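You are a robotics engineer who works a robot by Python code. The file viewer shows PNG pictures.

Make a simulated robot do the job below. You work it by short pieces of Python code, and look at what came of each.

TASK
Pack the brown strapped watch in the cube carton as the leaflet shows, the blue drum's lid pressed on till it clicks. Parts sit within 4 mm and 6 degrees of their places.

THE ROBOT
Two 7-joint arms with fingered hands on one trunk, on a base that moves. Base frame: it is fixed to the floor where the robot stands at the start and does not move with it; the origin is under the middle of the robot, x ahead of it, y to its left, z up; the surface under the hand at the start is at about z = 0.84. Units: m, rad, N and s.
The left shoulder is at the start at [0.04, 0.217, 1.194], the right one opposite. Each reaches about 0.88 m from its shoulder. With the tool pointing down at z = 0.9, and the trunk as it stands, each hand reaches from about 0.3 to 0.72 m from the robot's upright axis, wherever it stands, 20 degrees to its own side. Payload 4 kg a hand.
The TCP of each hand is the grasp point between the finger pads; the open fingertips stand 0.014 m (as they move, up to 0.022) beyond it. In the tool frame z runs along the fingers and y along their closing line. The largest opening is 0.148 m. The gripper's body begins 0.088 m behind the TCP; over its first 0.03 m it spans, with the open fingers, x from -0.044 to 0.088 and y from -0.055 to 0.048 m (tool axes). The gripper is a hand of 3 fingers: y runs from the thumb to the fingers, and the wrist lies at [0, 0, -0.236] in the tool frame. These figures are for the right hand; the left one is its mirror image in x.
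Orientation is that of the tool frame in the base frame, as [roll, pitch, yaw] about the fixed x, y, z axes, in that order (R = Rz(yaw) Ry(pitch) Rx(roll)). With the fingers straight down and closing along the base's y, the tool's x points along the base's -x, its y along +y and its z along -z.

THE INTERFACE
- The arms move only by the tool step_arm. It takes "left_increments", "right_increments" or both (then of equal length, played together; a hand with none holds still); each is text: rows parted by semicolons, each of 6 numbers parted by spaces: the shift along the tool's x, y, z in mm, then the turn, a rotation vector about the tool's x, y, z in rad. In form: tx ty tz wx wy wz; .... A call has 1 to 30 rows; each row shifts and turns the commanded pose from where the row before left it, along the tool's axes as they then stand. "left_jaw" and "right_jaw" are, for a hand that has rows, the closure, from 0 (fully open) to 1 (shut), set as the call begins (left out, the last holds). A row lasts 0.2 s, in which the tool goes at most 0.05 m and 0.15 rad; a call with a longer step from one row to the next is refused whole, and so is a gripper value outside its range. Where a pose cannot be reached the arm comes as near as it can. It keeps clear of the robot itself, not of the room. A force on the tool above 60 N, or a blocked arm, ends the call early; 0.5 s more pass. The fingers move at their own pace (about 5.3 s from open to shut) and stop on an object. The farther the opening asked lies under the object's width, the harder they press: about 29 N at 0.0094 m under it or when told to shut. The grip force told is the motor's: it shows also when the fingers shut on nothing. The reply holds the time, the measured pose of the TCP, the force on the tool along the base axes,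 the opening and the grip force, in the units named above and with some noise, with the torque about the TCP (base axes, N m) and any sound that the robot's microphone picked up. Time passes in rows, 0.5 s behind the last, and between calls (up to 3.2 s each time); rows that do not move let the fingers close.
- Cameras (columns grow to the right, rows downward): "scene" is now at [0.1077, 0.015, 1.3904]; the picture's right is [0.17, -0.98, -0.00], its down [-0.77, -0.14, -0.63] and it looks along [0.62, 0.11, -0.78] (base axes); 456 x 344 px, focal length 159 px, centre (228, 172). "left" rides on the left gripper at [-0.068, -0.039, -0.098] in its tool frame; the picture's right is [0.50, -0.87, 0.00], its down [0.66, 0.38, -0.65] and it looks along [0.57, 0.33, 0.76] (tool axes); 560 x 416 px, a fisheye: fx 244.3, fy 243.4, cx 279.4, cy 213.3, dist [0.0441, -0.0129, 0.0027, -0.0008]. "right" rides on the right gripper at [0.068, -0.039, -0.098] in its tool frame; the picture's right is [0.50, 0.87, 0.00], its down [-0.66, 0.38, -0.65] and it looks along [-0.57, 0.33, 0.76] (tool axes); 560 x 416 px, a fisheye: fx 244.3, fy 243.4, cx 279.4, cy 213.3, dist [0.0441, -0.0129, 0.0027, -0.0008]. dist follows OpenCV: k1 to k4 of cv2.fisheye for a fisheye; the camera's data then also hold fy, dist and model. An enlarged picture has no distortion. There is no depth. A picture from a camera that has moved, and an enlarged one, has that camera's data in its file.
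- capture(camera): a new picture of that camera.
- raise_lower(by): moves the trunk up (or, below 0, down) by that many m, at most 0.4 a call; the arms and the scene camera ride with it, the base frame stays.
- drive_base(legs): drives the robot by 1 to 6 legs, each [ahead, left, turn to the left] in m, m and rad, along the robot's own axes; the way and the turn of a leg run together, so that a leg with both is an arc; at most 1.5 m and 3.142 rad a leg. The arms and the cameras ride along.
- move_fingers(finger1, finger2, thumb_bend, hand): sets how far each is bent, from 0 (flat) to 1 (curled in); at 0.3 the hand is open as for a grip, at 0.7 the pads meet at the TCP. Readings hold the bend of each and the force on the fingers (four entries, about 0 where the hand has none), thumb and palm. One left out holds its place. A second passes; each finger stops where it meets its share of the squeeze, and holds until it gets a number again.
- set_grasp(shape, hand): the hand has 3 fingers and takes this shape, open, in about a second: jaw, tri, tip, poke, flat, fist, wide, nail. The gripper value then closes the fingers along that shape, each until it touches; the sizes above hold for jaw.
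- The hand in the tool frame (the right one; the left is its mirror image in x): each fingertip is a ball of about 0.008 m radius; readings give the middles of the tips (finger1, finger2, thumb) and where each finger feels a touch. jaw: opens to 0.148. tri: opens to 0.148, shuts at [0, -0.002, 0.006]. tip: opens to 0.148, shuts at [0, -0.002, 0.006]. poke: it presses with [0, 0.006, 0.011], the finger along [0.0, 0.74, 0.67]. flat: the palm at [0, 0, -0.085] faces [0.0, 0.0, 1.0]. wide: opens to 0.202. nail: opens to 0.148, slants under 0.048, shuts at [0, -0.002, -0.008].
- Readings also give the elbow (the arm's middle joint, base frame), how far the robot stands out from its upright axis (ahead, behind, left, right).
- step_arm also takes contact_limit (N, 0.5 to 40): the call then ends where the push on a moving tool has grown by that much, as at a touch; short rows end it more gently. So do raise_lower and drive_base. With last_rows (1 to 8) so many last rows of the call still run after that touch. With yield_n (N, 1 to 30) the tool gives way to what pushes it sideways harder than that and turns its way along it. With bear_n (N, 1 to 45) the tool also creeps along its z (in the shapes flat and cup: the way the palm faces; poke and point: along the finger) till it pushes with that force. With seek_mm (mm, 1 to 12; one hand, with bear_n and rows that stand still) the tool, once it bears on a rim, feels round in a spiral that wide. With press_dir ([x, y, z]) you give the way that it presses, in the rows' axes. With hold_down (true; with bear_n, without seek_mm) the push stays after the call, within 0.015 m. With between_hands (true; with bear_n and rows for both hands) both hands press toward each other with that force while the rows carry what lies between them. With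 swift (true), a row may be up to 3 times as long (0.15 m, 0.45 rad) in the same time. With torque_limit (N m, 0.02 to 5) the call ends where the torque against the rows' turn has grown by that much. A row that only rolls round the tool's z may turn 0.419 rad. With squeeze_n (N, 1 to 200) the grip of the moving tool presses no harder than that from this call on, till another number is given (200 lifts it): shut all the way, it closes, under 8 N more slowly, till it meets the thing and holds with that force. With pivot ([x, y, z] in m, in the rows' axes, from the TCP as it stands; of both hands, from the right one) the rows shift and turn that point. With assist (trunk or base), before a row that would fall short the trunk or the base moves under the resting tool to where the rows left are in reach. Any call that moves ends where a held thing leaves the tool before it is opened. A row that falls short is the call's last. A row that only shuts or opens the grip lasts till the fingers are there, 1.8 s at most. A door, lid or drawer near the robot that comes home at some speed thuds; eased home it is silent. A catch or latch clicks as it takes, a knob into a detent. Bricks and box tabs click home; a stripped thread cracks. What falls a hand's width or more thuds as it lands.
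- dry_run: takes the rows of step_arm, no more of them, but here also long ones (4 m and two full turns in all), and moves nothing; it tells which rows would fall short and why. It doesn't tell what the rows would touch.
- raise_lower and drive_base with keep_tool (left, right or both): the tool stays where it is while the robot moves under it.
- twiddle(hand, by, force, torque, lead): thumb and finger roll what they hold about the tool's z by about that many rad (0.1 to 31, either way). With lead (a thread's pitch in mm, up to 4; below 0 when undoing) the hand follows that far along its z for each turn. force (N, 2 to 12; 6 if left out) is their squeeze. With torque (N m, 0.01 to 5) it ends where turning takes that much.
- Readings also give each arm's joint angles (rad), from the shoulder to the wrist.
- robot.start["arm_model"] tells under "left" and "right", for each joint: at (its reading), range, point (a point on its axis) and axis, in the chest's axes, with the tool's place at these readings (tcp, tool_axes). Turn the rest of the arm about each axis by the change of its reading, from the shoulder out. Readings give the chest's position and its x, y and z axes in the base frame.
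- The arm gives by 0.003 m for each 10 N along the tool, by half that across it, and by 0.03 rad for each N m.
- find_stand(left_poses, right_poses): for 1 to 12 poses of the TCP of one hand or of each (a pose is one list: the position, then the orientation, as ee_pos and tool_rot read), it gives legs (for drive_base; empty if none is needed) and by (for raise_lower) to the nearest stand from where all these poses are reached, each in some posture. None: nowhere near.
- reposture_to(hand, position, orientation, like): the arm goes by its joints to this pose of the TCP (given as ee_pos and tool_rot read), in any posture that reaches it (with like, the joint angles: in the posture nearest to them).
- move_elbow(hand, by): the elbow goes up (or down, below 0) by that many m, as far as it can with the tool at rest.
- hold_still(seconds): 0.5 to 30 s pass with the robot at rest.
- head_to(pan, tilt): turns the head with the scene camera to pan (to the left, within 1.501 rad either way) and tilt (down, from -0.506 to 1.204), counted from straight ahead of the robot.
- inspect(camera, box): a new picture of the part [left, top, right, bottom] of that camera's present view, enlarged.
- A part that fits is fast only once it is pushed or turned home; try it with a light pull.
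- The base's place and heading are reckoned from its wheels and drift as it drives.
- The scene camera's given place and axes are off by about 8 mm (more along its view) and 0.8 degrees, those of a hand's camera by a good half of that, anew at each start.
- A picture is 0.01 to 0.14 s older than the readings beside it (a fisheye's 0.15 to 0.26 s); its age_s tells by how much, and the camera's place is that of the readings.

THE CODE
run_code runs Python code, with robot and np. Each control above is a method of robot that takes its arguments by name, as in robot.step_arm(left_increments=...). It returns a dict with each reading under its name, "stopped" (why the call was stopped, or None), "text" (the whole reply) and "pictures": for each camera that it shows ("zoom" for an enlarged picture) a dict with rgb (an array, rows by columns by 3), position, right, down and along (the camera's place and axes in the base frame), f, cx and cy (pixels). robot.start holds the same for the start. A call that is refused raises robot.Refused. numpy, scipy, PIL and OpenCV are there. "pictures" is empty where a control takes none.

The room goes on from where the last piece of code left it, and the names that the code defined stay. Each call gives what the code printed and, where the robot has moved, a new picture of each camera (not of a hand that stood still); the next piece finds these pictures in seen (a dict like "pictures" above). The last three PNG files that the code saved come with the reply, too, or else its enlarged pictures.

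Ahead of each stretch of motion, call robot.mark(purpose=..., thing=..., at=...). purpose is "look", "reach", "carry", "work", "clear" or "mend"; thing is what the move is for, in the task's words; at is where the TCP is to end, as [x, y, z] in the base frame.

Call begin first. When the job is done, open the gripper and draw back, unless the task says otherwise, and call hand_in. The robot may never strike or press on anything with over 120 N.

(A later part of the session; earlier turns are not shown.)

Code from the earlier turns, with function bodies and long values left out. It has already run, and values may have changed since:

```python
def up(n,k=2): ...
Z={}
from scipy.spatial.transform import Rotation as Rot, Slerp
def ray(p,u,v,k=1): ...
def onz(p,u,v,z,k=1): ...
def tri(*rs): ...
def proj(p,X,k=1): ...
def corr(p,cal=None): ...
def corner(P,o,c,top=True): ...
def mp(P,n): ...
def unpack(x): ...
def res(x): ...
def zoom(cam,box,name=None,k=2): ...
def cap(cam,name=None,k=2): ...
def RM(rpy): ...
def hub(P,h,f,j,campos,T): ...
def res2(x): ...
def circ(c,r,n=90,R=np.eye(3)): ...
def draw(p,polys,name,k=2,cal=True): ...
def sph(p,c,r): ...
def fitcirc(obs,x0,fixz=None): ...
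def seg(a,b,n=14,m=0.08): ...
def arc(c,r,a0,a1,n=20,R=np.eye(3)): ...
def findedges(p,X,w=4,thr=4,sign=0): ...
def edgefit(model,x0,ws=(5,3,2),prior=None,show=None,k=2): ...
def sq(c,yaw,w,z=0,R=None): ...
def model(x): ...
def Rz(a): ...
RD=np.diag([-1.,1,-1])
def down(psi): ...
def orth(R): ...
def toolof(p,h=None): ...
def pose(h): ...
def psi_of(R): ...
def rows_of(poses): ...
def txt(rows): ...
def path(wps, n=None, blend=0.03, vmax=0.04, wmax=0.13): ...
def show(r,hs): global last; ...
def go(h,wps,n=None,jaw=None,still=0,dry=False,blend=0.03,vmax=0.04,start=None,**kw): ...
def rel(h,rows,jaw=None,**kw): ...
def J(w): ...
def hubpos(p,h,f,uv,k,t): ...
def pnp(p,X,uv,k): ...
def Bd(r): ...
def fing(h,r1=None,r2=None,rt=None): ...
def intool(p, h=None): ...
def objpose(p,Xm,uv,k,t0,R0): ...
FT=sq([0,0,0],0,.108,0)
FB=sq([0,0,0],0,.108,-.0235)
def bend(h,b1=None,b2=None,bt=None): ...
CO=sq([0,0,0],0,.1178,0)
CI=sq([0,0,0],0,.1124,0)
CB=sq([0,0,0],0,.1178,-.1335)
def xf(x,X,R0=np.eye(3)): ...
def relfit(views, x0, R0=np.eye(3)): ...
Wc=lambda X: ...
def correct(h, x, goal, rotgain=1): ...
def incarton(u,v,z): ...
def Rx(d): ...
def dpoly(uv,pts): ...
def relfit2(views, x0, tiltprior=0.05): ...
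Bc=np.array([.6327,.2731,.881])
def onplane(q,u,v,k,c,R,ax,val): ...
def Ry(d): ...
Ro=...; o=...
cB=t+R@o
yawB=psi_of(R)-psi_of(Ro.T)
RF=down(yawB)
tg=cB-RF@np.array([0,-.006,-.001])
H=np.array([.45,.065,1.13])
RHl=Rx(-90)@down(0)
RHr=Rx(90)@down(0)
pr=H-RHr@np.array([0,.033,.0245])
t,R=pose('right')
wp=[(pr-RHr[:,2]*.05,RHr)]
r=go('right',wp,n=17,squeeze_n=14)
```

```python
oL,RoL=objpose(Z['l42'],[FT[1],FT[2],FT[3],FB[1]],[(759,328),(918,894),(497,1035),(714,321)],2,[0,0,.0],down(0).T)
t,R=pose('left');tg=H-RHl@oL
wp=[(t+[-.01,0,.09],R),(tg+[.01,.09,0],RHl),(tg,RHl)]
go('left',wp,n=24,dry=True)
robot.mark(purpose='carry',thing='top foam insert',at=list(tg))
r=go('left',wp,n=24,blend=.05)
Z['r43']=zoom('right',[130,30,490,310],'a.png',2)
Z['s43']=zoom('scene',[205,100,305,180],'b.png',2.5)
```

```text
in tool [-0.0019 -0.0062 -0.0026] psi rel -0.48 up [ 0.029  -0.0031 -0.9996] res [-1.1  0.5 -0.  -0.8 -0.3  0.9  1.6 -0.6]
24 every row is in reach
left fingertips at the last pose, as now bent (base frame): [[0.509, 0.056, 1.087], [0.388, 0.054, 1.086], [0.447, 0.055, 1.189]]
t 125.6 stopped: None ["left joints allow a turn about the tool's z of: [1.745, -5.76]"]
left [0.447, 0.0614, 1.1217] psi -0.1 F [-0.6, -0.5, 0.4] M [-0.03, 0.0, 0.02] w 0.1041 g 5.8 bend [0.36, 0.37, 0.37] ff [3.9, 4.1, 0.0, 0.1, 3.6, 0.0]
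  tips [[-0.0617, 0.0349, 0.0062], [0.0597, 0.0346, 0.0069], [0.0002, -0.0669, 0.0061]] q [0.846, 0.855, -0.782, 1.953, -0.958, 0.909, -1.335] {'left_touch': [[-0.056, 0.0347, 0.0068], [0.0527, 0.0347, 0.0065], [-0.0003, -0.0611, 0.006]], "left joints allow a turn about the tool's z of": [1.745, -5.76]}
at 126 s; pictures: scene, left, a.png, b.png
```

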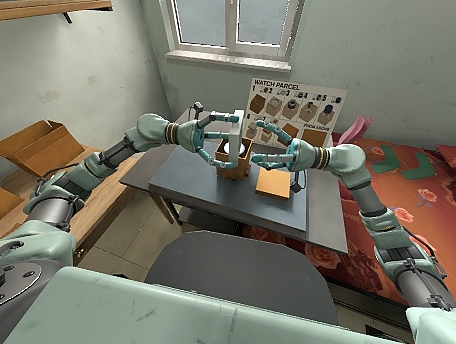

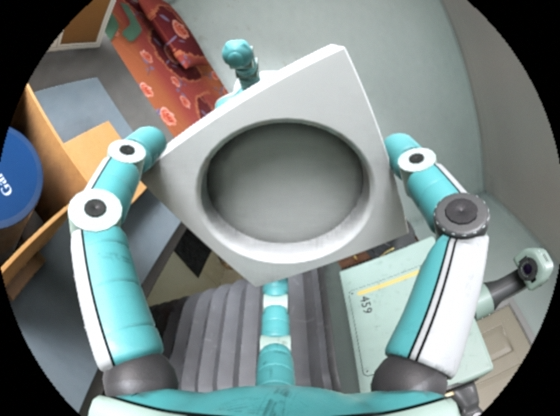

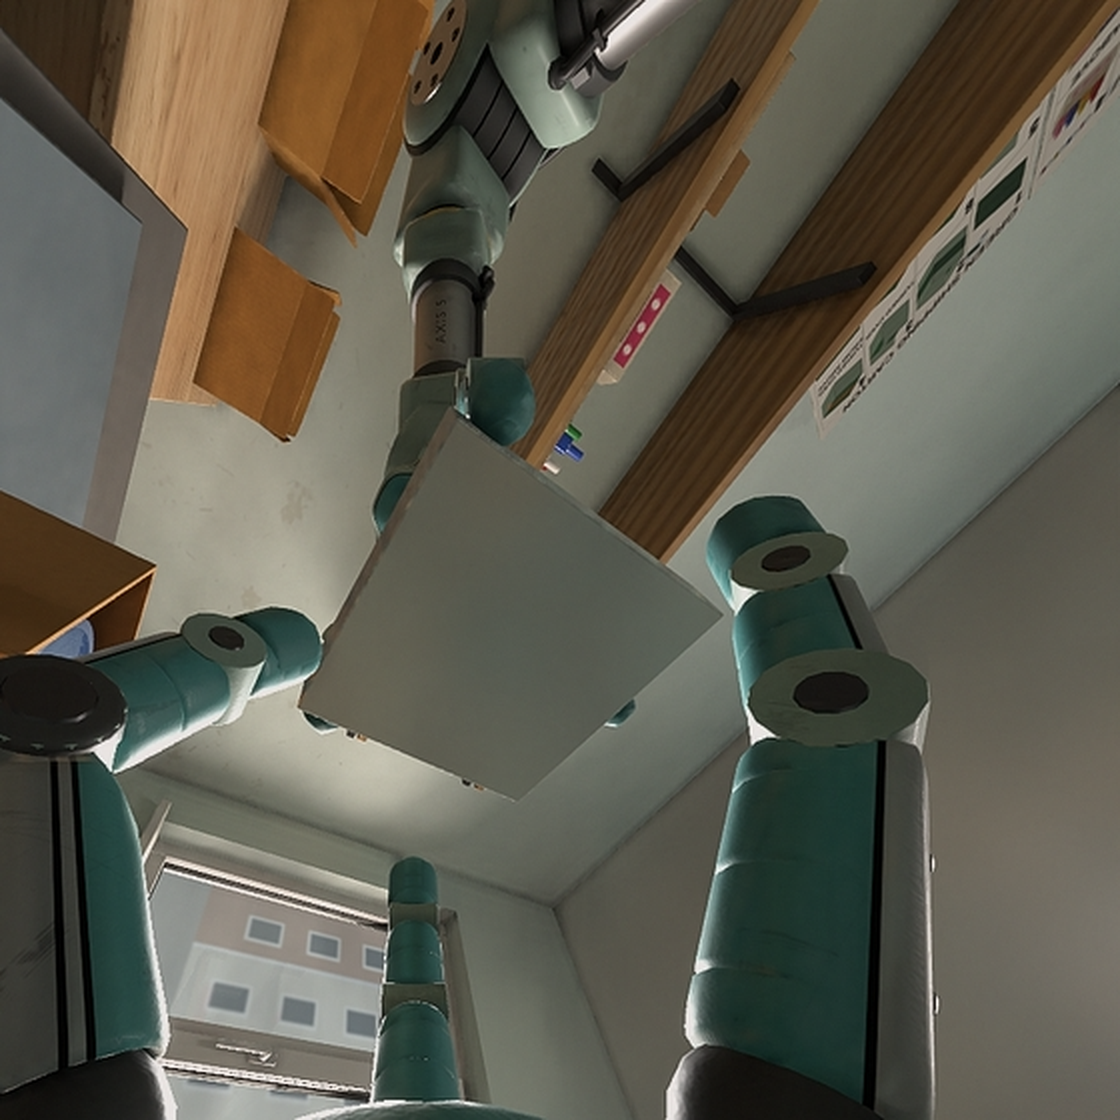

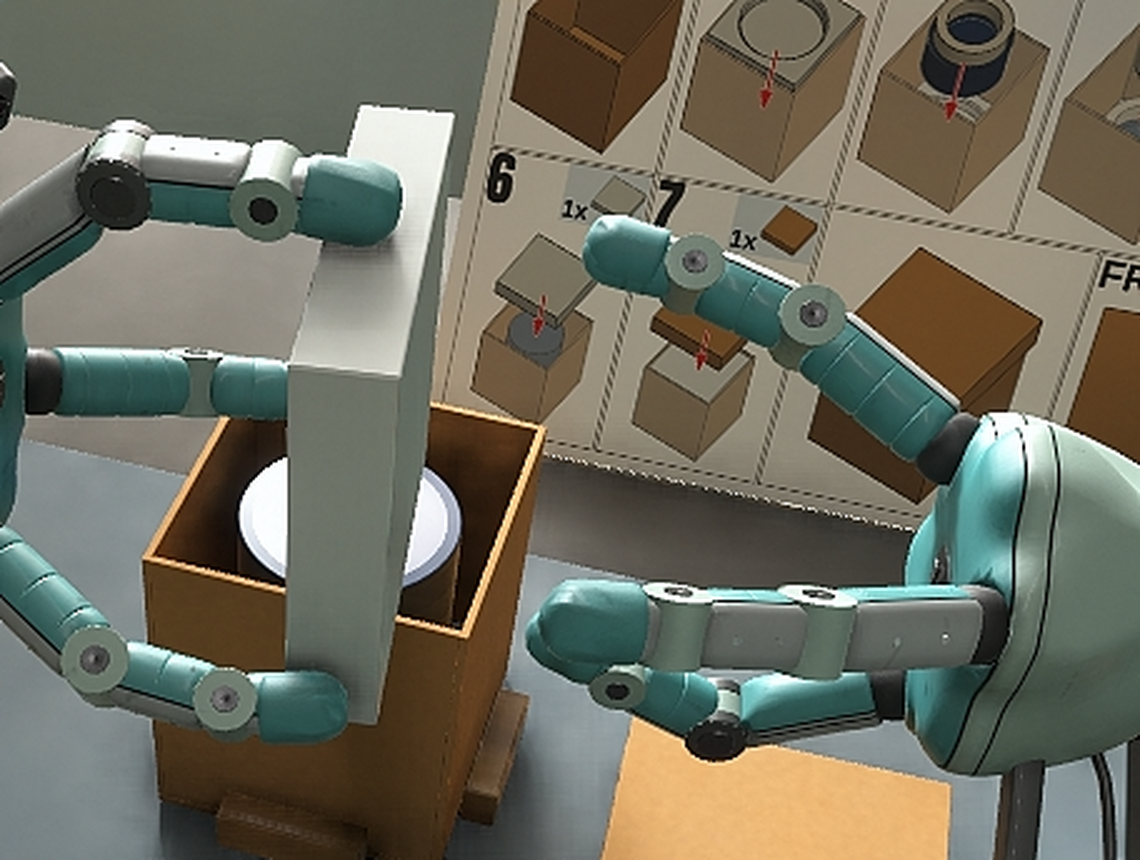

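```python
o,Ro=objpose(Z['r43'],[*FT[:4],FB[2]],[(517,802),(298,706),(459,419),(724,616),(449,405)],2,[0,.033,.05],down(0).T)
t,R=pose('right');cF=t+R@o;R2=R@Ro@RD
dR=Rot.from_matrix(R.T@R2).as_rotvec();print(cF,dR)
R2=R@Rot.from_rotvec(dR*.8).as_matrix()
tg=cF-R2@np.array([0,.034,.0005])
robot.mark(purpose='reach',thing='top foam insert',at=list(tg))
if np.abs(dR).max()<.08:
    r=go('right',[(tg,R2)],n=6,contact_limit=2.5)
Z['r44']=zoom('right',[130,30,490,310],'a.png',2)
Z['s44']=zoom('scene',[205,100,305,180],'b.png',2.5)
```

```text
in tool [0.0015 0.0339 0.0501] psi rel 1.02 up [-0.0108  0.0097 -0.9999] res [ 0.3 -0.9 -0.4  1.  -1.4 -0.9 -0.3  0.2  2.   0.6]
[0.4481 0.0396 1.1307] [0.0098 0.0107 0.0178]
t 128.8 stopped: None ["right joints allow a turn about the tool's z of: [0.873, -5.061]"]
right [0.4494, 0.0389, 1.0968] psi 0.1 F [-0.2, -0.3, 0.4] M [-0.02, 0.0, 0.0] w 0.0889 g 0.0 bend [0.3, 0.3, 0.54] ff [0.1, 0.0, 0.0, 0.1, 0.0, 0.0]
  tips [[0.0712, 0.0408, 0.0061], [-0.0701, 0.0408, 0.0067], [-0.0001, -0.0352, 0.0044]] q [0.716, 0.489, -0.628, 1.946, -1.499, 1.009, 2.105] {"right joints allow a turn about the tool's z of": [0.873, -5.061]}
at 129 s; pictures: scene, right, a.png, b.png
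```

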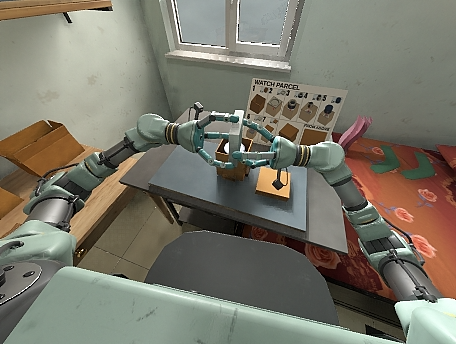

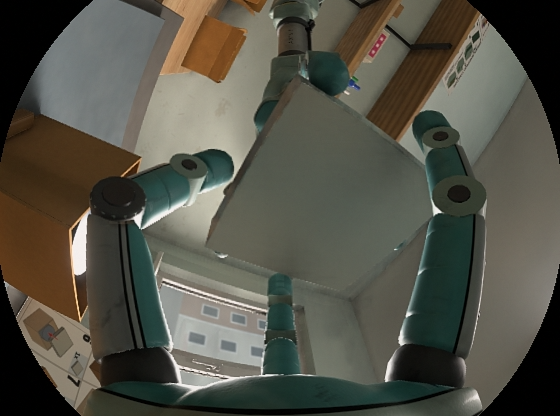

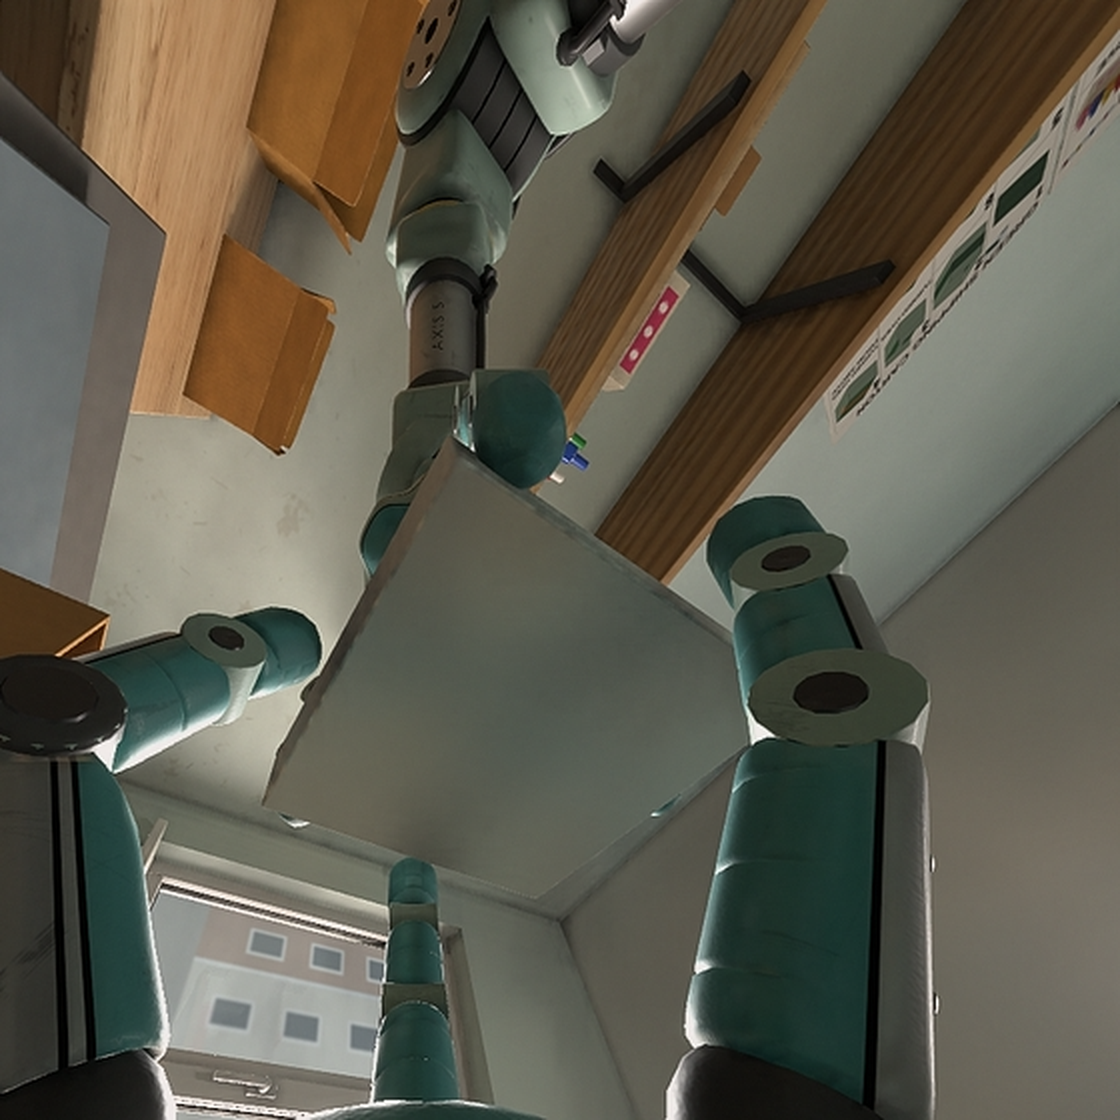

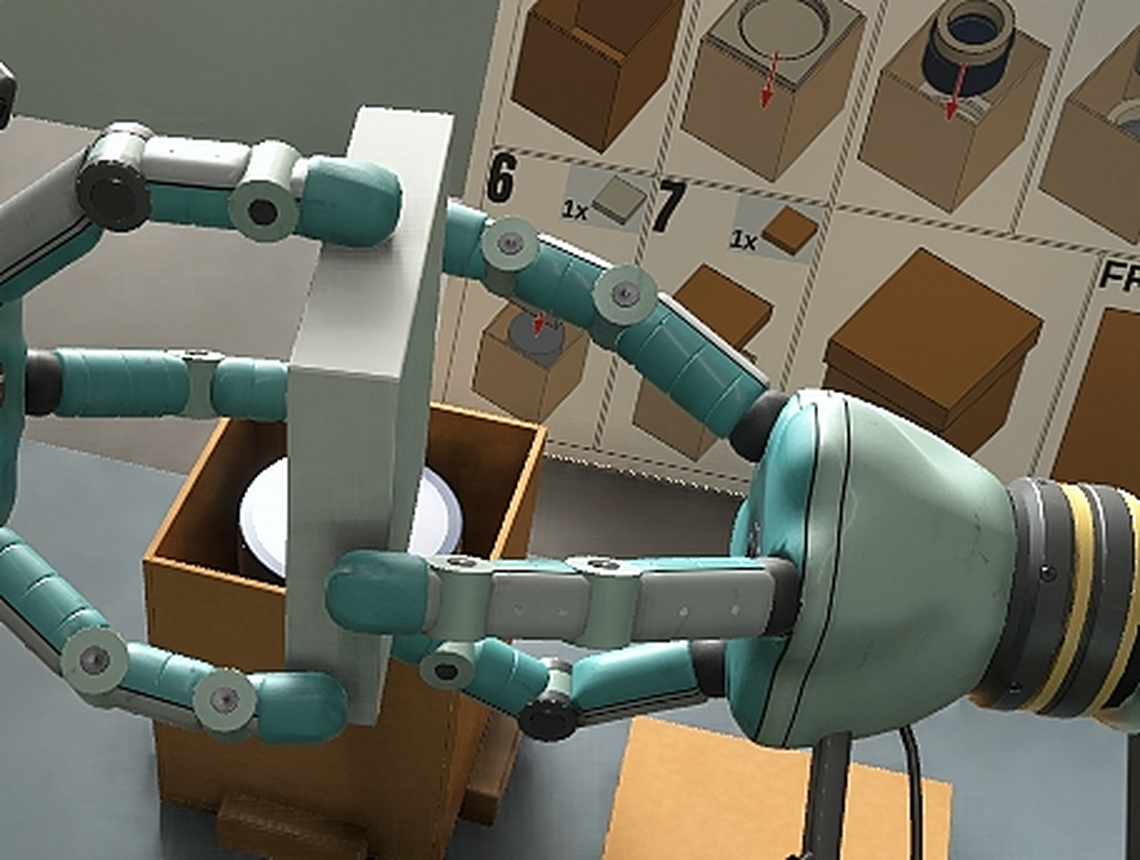

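```python
o,Ro=objpose(Z['r44'],[*FT[:3],FB[2]],[(540,900),(261,804),(458,458),(449,435)],2,[0,.033,.0],down(0).T)
r=fing('right',.055,.055,.023)
show(r,['left']);
```

```text
in tool [0.0004 0.0315 0.0001] psi rel -0.09 up [-0.0145 -0.0089 -0.9999] res [-2.1  0.2  2.1  1.3 -1.  -0.4  1.  -0.5]
t 130.7 stopped: None []
right [0.448, 0.0392, 1.0956] psi -0.1 F [0.6, -1.6, -3.6] M [0.01, 0.06, 0.03] w 0.0713 g 2.7 bend [0.37, 0.37, 0.61] ff [1.9, 2.3, 0.1, 0.1, 0.1, 0.0]
  tips [[0.0604, 0.0327, 0.0063], [-0.0611, 0.0329, 0.0069], [0.0011, -0.028, 0.0085]] q [0.719, 0.489, -0.632, 1.946, -1.503, 1.009, 2.112] {'right_mean force': [0.15, -0.02, -1.63], 'right_touch': [[0.054, 0.0325, 0.0073], [-0.0542, 0.0326, 0.0066], None]}
  radii [0.0687 0.0694 0.028 ]
t 130.7 stopped: None []
left [0.4465, 0.0621, 1.122] psi -0.2 F [-1.1, 0.0, 2.4] M [-0.06, -0.02, -0.04] w 0.1045 g 6.6 bend [0.36, 0.38, 0.37] ff [4.0, 4.6, 0.0, 0.0, 4.3, 0.0]
  tips [[-0.0624, 0.034, 0.0072], [0.0584, 0.0327, 0.0074], [0.0002, -0.069, 0.0061]] q [0.846, 0.855, -0.78, 1.953, -0.956, 0.909, -1.335] {'left_mean force': [-0.07, -0.15, 3.47], 'left_touch': [[-0.0569, 0.0331, 0.0068], [0.0522, 0.0339, 0.0079], [-0.0004, -0.063, 0.0061]]}
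at 131 s; pictures: scene, right
```

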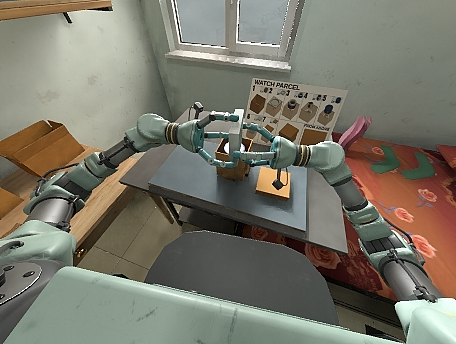

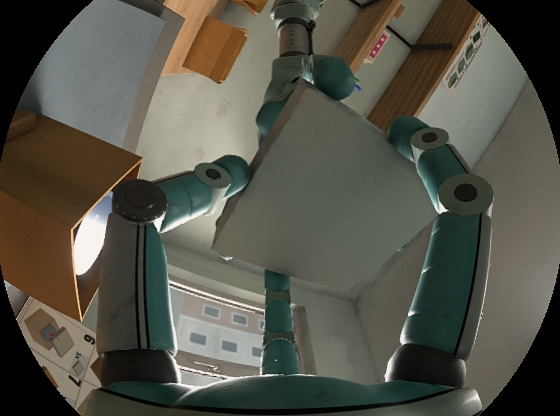

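```python
r=show(robot.hold_still(seconds=1.0),['right','left'])
```

```text
t 131.7 stopped: None []
right [0.4478, 0.0391, 1.0953] psi -0.1 F [1.2, -1.2, -2.3] M [0.0, 0.09, 0.05] w 0.0713 g 2.2 bend [0.37, 0.37, 0.61] ff [1.8, 2.4, 0.0, 0.0, 0.1, 0.0]
  tips [[0.0615, 0.0345, 0.0075], [-0.0611, 0.0329, 0.0069], [0.0011, -0.028, 0.0085]] q [0.719, 0.489, -0.632, 1.946, -1.503, 1.009, 2.112] {'right_mean force': [0.48, 0.02, -2.51], 'right_touch': [[0.054, 0.0333, 0.0077], [-0.0547, 0.0331, 0.0071], None]}
left [0.4465, 0.0622, 1.1217] psi -0.3 F [0.8, 0.3, 1.6] M [-0.04, -0.04, -0.03] w 0.1044 g 6.7 bend [0.36, 0.38, 0.37] ff [4.0, 4.5, 0.0, 0.0, 4.2, 0.1]
  tips [[-0.0618, 0.0332, 0.0071], [0.0584, 0.0327, 0.0074], [-0.0006, -0.0682, 0.0064]] q [0.846, 0.855, -0.782, 1.953, -0.956, 0.911, -1.335] {'left_mean force': [-0.49, 0.19, 2.25], 'left_touch': [[-0.0566, 0.0329, 0.0069], [0.0526, 0.0327, 0.008], [-0.0008, -0.063, 0.0053]]}
at 132 s; pictures: scene
```

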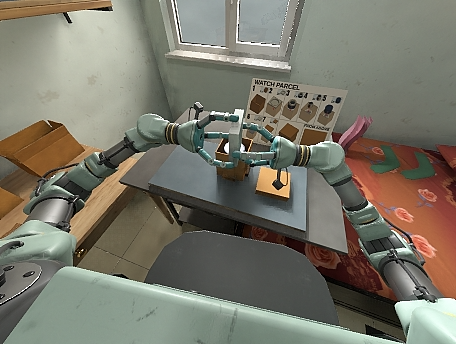

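```python
r=fing('right',.055,.055,.018)
show(r,['left']);
```

```text
t 132.7 stopped: None []
right [0.4481, 0.0385, 1.0944] psi -0.1 F [0.2, 0.6, -7.5] M [-0.05, 0.02, 0.03] w 0.0677 g 8.1 bend [0.36, 0.36, 0.64] ff [2.5, 3.5, 0.0, 0.0, 10.4, 0.0]
  tips [[0.0615, 0.0351, 0.0064], [-0.06, 0.0353, 0.0069], [0.0005, -0.0209, 0.0064]] q [0.719, 0.489, -0.634, 1.944, -1.503, 1.011, 2.11] {'right_mean force': [0.47, 0.27, -4.11], 'right_touch': [[0.0552, 0.0351, 0.0058], [-0.0543, 0.0355, 0.0067], [-0.0006, -0.016, 0.007]]}
  radii [0.0708 0.0696 0.0209]
t 132.7 stopped: None []
left [0.446, 0.0612, 1.1243] psi -0.3 F [1.2, -0.8, 7.5] M [-0.1, -0.05, 0.01] w 0.1047 g 7.7 bend [0.36, 0.38, 0.37] ff [3.8, 4.2, 0.0, 0.0, 6.3, 0.0]
  tips [[-0.0618, 0.0332, 0.0071], [0.0577, 0.032, 0.0081], [-0.0002, -0.0704, 0.0061]] q [0.846, 0.853, -0.778, 1.953, -0.955, 0.908, -1.333] {'left_mean force': [-0.63, -0.53, 4.27], 'left_touch': [[-0.0558, 0.0328, 0.0071], [0.0531, 0.0313, 0.0075], [-0.0007, -0.0642, 0.0057]]}
at 133 s; pictures: scene, right
```

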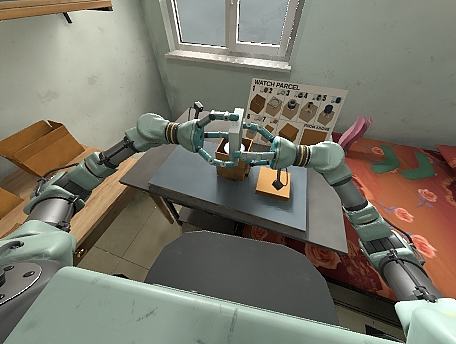

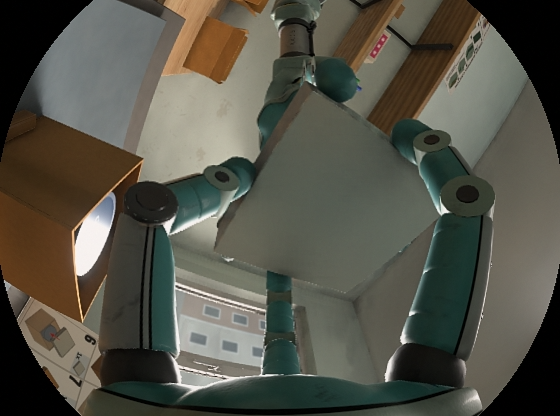

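```python
t,R=pose('left')
robot.mark(purpose='clear',thing='top foam insert',at=[.42,.24,1.12])
r=fing('left',.082,.082,.082)
show(r,['right'])
Z['r45']=zoom('right',[130,30,490,310],'a.png',2)
```

```text
t 133.7 stopped: None []
left [0.4466, 0.0631, 1.1244] psi -0.3 F [-0.8, 2.3, 7.5] M [-0.1, 0.02, -0.02] w 0.1079 g 5.3 bend [0.36, 0.37, 0.33] ff [3.0, 2.6, 0.0, 0.0, 5.4, 0.1]
  tips [[-0.0632, 0.0321, 0.0087], [0.0593, 0.033, 0.0112], [0.0002, -0.0742, 0.0075]] q [0.846, 0.855, -0.777, 1.951, -0.953, 0.911, -1.337] {'left_mean force': [-0.03, 0.74, 6.94], 'left_touch': [[-0.0561, 0.032, 0.0073], [0.0531, 0.0327, 0.0075], [0.0, -0.067, 0.0]]}
  radii [0.0709 0.0679 0.0742]
t 133.7 stopped: None []
right [0.449, 0.0382, 1.0949] psi -0.0 F [-0.8, -2.3, -7.3] M [-0.06, 0.0, -0.01] w 0.066 g 7.2 bend [0.36, 0.36, 0.64] ff [2.5, 3.1, 0.0, 0.0, 9.2, 0.0]
  tips [[0.0615, 0.0351, 0.0064], [-0.0605, 0.0345, 0.0069], [0.0, -0.0191, 0.0057]] q [0.719, 0.49, -0.63, 1.944, -1.499, 1.012, 2.107] {'right_mean force': [-0.14, -0.74, -6.86], 'right_touch': [[0.0551, 0.0344, 0.0057], [-0.054, 0.0351, 0.0067], [-0.0008, -0.0128, 0.0057]]}
at 134 s; pictures: scene, left, a.png
```

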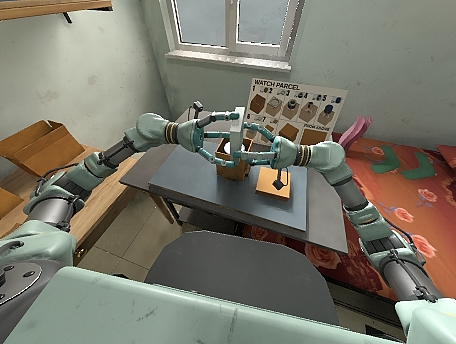

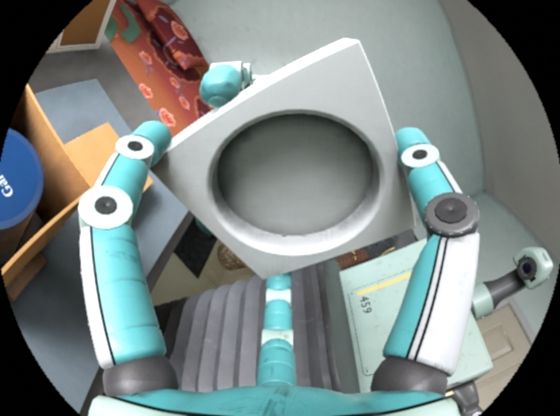

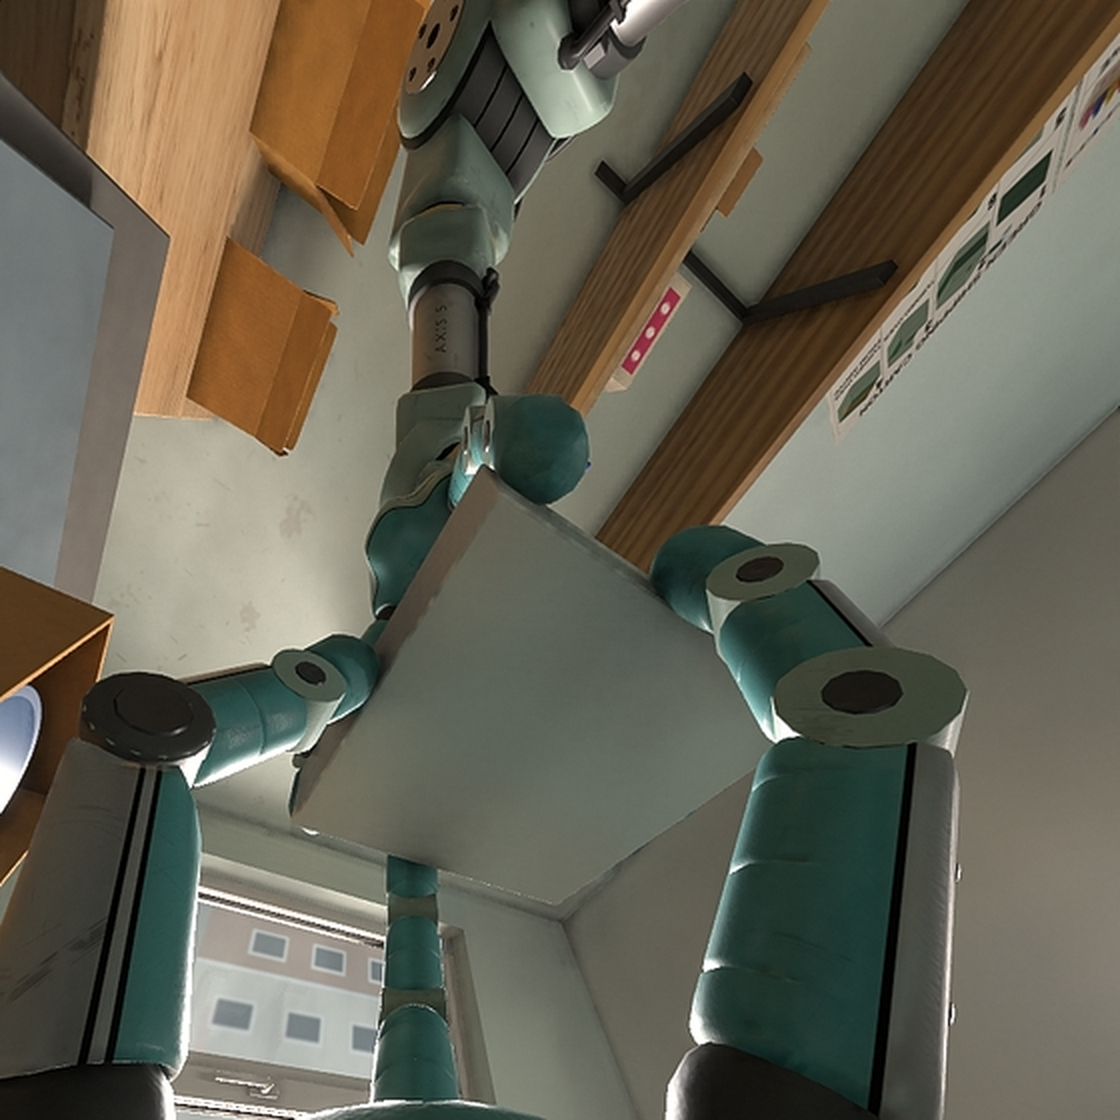

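```python
r=show(robot.hold_still(seconds=1.0),['right','left'])
Z['s46']=zoom('scene',[205,100,305,180],'b.png',2.5)
```

```text
t 134.7 stopped: None []
right [0.449, 0.0383, 1.0949] psi -0.0 F [-0.4, -2.4, -6.5] M [-0.02, -0.02, 0.06] w 0.0659 g 7.4 bend [0.36, 0.36, 0.64] ff [2.5, 3.1, 0.0, 0.0, 9.2, 0.0]
  tips [[0.0615, 0.0351, 0.0064], [-0.0605, 0.0345, 0.0069], [0.0, -0.0191, 0.0057]] q [0.719, 0.49, -0.63, 1.944, -1.499, 1.012, 2.107] {'right_mean force': [0.17, -2.34, -7.07], 'right_touch': [[0.0549, 0.0354, 0.0058], [-0.0534, 0.0353, 0.0064], [-0.0005, -0.0128, 0.0052]]}
left [0.4467, 0.0632, 1.1244] psi -0.3 F [-0.3, 3.6, 7.6] M [-0.08, -0.02, -0.02] w 0.1079 g 5.5 bend [0.36, 0.37, 0.33] ff [3.1, 2.6, 0.0, 0.0, 5.3, 0.1]
  tips [[-0.0632, 0.0321, 0.0087], [0.0593, 0.033, 0.0112], [0.0, -0.0739, 0.0098]] q [0.846, 0.855, -0.777, 1.951, -0.953, 0.911, -1.337] {'left_mean force': [0.21, 2.43, 6.84], 'left_touch': [[-0.0558, 0.0323, 0.0074], [0.0529, 0.0334, 0.0072], [0.0003, -0.067, 0.0]]}
at 135 s; pictures: scene, b.png
```

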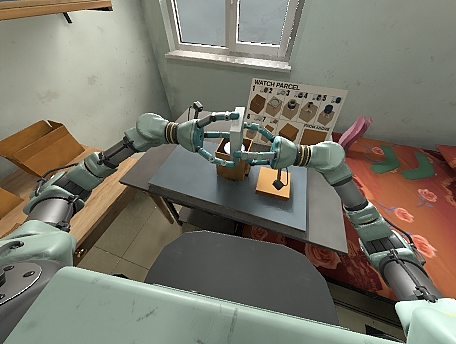

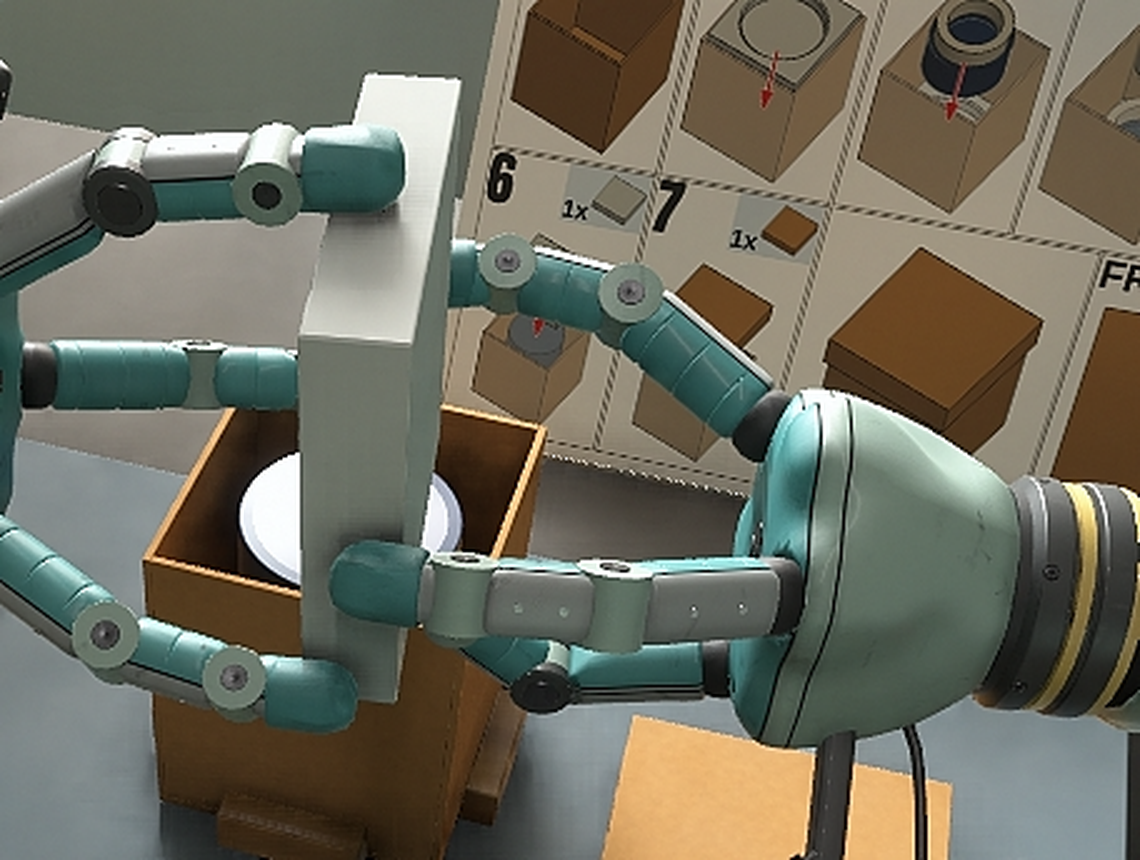

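```python
r=rel('left',[[0,0,0]],jaw=0)
show(r,['right'])
Z['s47']=zoom('scene',[205,100,305,180],'b.png',2.5)
Z['r47']=zoom('right',[130,30,490,310],'a.png',2)
```

```text
t 135.5 stopped: None ["left joints allow a turn about the tool's z of: [1.745, -5.76]"]
left [0.4473, 0.0617, 1.123] psi 0.0 F [-0.6, 0.7, 2.3] M [-0.04, 0.02, -0.02] w 0.1444 g 0.1 bend [0.34, 0.37, 0.31] ff [0.1, 0.3, 0.1, 0.1, 2.6, 0.0]
  tips [[-0.0657, 0.0341, 0.0096], [0.0603, 0.032, 0.01], [0.0, -0.081, 0.0061]] q [0.845, 0.855, -0.78, 1.953, -0.956, 0.909, -1.335] {'left_mean force': [0.02, 1.62, 5.18], 'left_touch': [None, None, [-0.0004, -0.0729, -0.0013]], "left joints allow a turn about the tool's z of": [1.745, -5.76]}
t 135.5 stopped: None ["left joints allow a turn about the tool's z of: [1.745, -5.76]"]
right [0.4486, 0.0384, 1.0961] psi -0.1 F [0.7, -0.6, -2.1] M [0.0, 0.02, -0.02] w 0.0638 g 6.3 bend [0.36, 0.36, 0.65] ff [2.7, 3.5, 0.0, 0.0, 6.0, 0.0]
  tips [[0.0615, 0.0351, 0.0064], [-0.0593, 0.0347, 0.0065], [0.0003, -0.0152, 0.0054]] q [0.721, 0.489, -0.63, 1.944, -1.501, 1.011, 2.11] {'right_mean force': [0.04, -1.41, -5.04], 'right_touch': [[0.0547, 0.0347, 0.0065], [-0.0543, 0.035, 0.0068], [-0.0001, -0.0102, 0.0053]]}
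at 135 s; pictures: scene, left, b.png, a.png
```

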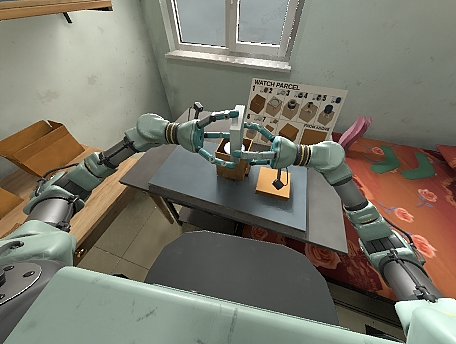

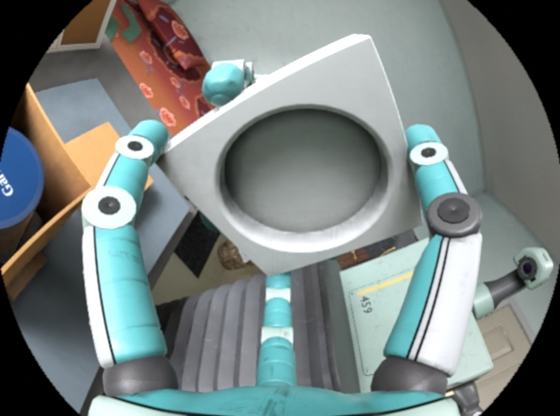

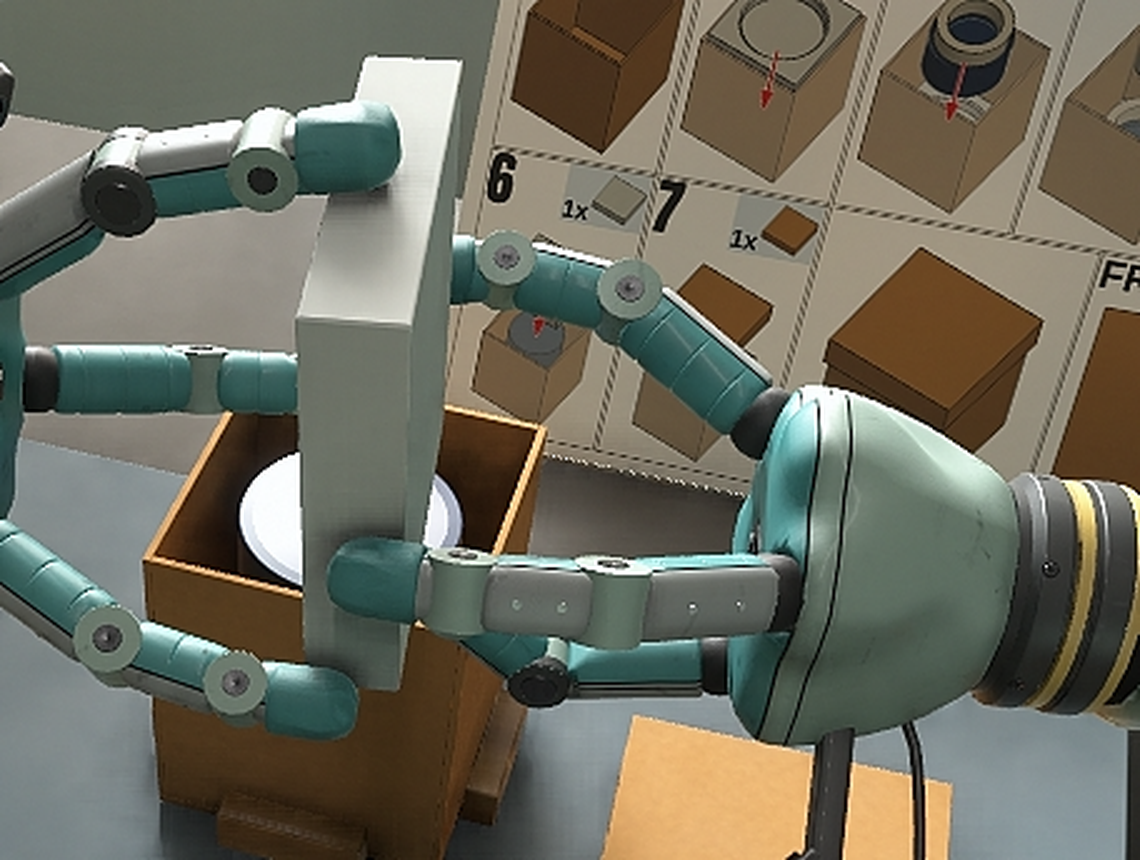

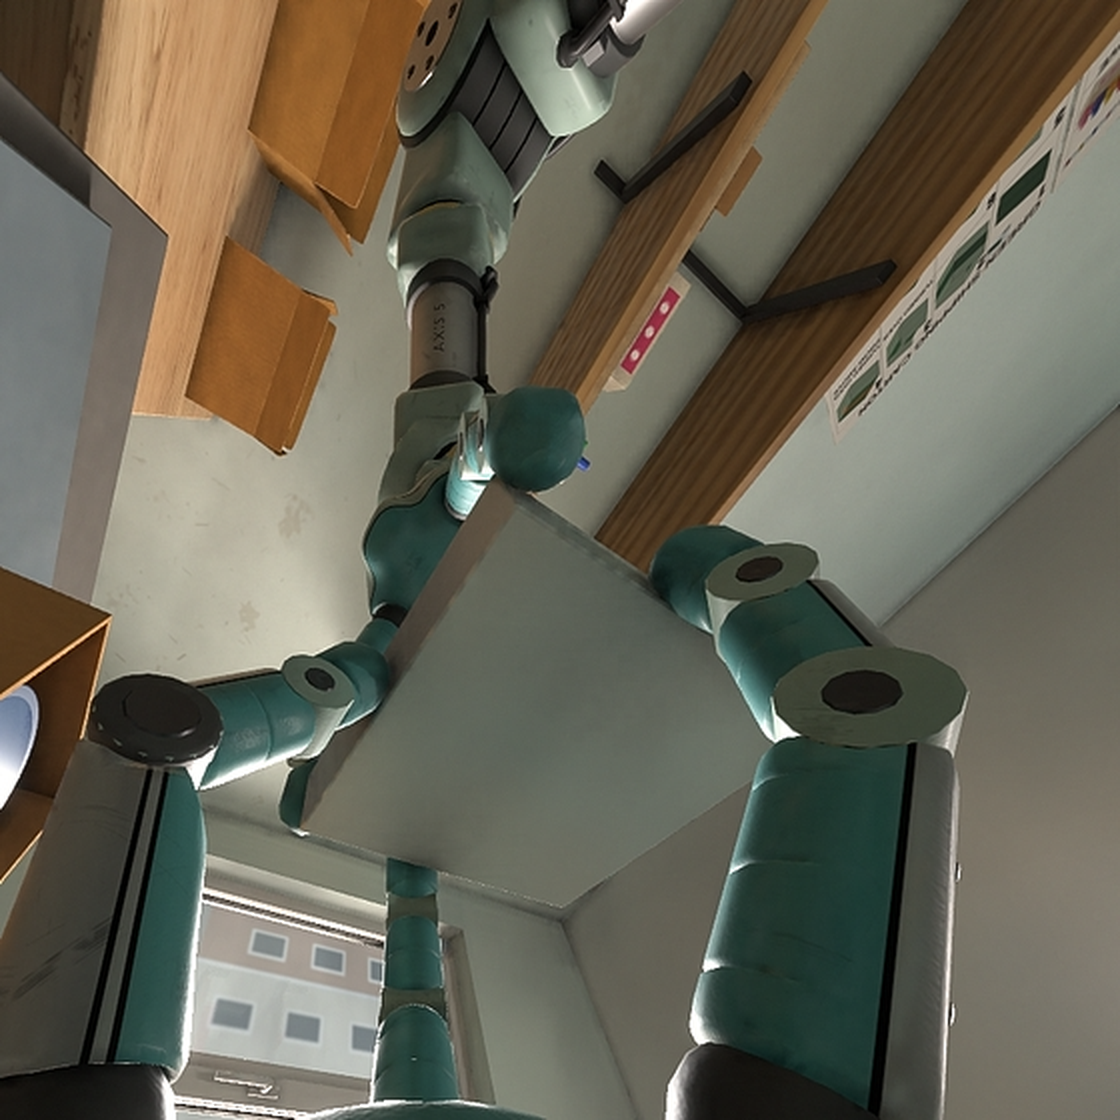

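```python
t,R=pose('left')
r=go('left',[(t+[-.001,0,.012],R)],n=5)
show(r,['right'])
if max(r['left_finger forces'])<.4 and min(r['right_finger forces'][:2])>1.5:
    t,R=pose('left')
    r=go('left',[(t+[0,.04,0],R),([.42,.22,t[2]],R)],n=8,blend=.02)
    show(r,['right'])
Z['s48']=zoom('scene',[205,100,305,180],'b.png',2.5)
Z['r48']=zoom('right',[130,30,490,310],'a.png',2)
```

```text
t 137.2 stopped: None ["left joints allow a turn about the tool's z of: [1.745, -5.76]"]
left [0.4454, 0.0614, 1.1338] psi 0.1 F [0.0, -0.2, 0.7] M [0.03, -0.01, 0.02] w 0.148 g 0.1 bend [0.31, 0.32, 0.3] ff [0.0, 0.0, 0.0, 0.0, 0.0, 0.0]
  tips [[-0.0699, 0.0385, 0.007], [0.0693, 0.0387, 0.0072], [-0.0002, -0.0803, 0.0065]] q [0.873, 0.859, -0.78, 1.962, -0.958, 0.904, -1.299] {"left joints allow a turn about the tool's z of": [1.745, -5.76]}
t 137.2 stopped: None ["left joints allow a turn about the tool's z of: [1.745, -5.76]"]
right [0.4485, 0.0387, 1.0962] psi -0.0 F [0.2, -0.1, -0.3] M [0.04, -0.01, -0.01] w 0.0666 g 2.9 bend [0.36, 0.37, 0.63] ff [2.9, 2.9, 0.0, 0.0, 0.0, 0.0]
  tips [[0.0609, 0.0339, 0.0054], [-0.06, 0.033, 0.0073], [-0.0002, -0.0203, 0.0056]] q [0.721, 0.489, -0.63, 1.944, -1.501, 1.011, 2.11] {'right_touch': [[0.0546, 0.0342, 0.0057], [-0.0543, 0.0331, 0.0071], None]}
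t 140.2 stopped: None ["left joints allow a turn about the tool's z of: [1.571, -5.061]"]
left [0.4171, 0.2195, 1.133] psi 0.1 F [-1.3, 0.4, 0.1] M [-0.01, 0.0, -0.03] w 0.147 g 0.2 bend [0.3, 0.3, 0.3] ff [0.0, 0.0, 0.1, 0.0, 0.0, 0.1]
  tips [[-0.0715, 0.0411, 0.0058], [0.0709, 0.0408, 0.0059], [-0.0002, -0.081, 0.0061]] q [0.635, 1.166, -0.529, 1.826, -0.759, 1.337, -1.712] {"left joints allow a turn about the tool's z of": [1.571, -5.061]}
t 140.2 stopped: None ["left joints allow a turn about the tool's z of: [1.571, -5.061]"]
right [0.4488, 0.0398, 1.0967] psi -0.1 F [-0.6, 0.2, 0.2] M [-0.02, 0.01, 0.01] w 0.0666 g 3.0 bend [0.36, 0.37, 0.63] ff [3.0, 3.0, 0.0, 0.0, 0.1, 0.0]
  tips [[0.0609, 0.0339, 0.0054], [-0.06, 0.033, 0.0073], [-0.0002, -0.0203, 0.0056]] q [0.721, 0.489, -0.63, 1.944, -1.501, 1.011, 2.11] {'right_touch': [[0.0551, 0.0339, 0.0064], [-0.0537, 0.0326, 0.0077], None]}
at 140 s; pictures: scene, left, b.png, a.png
```

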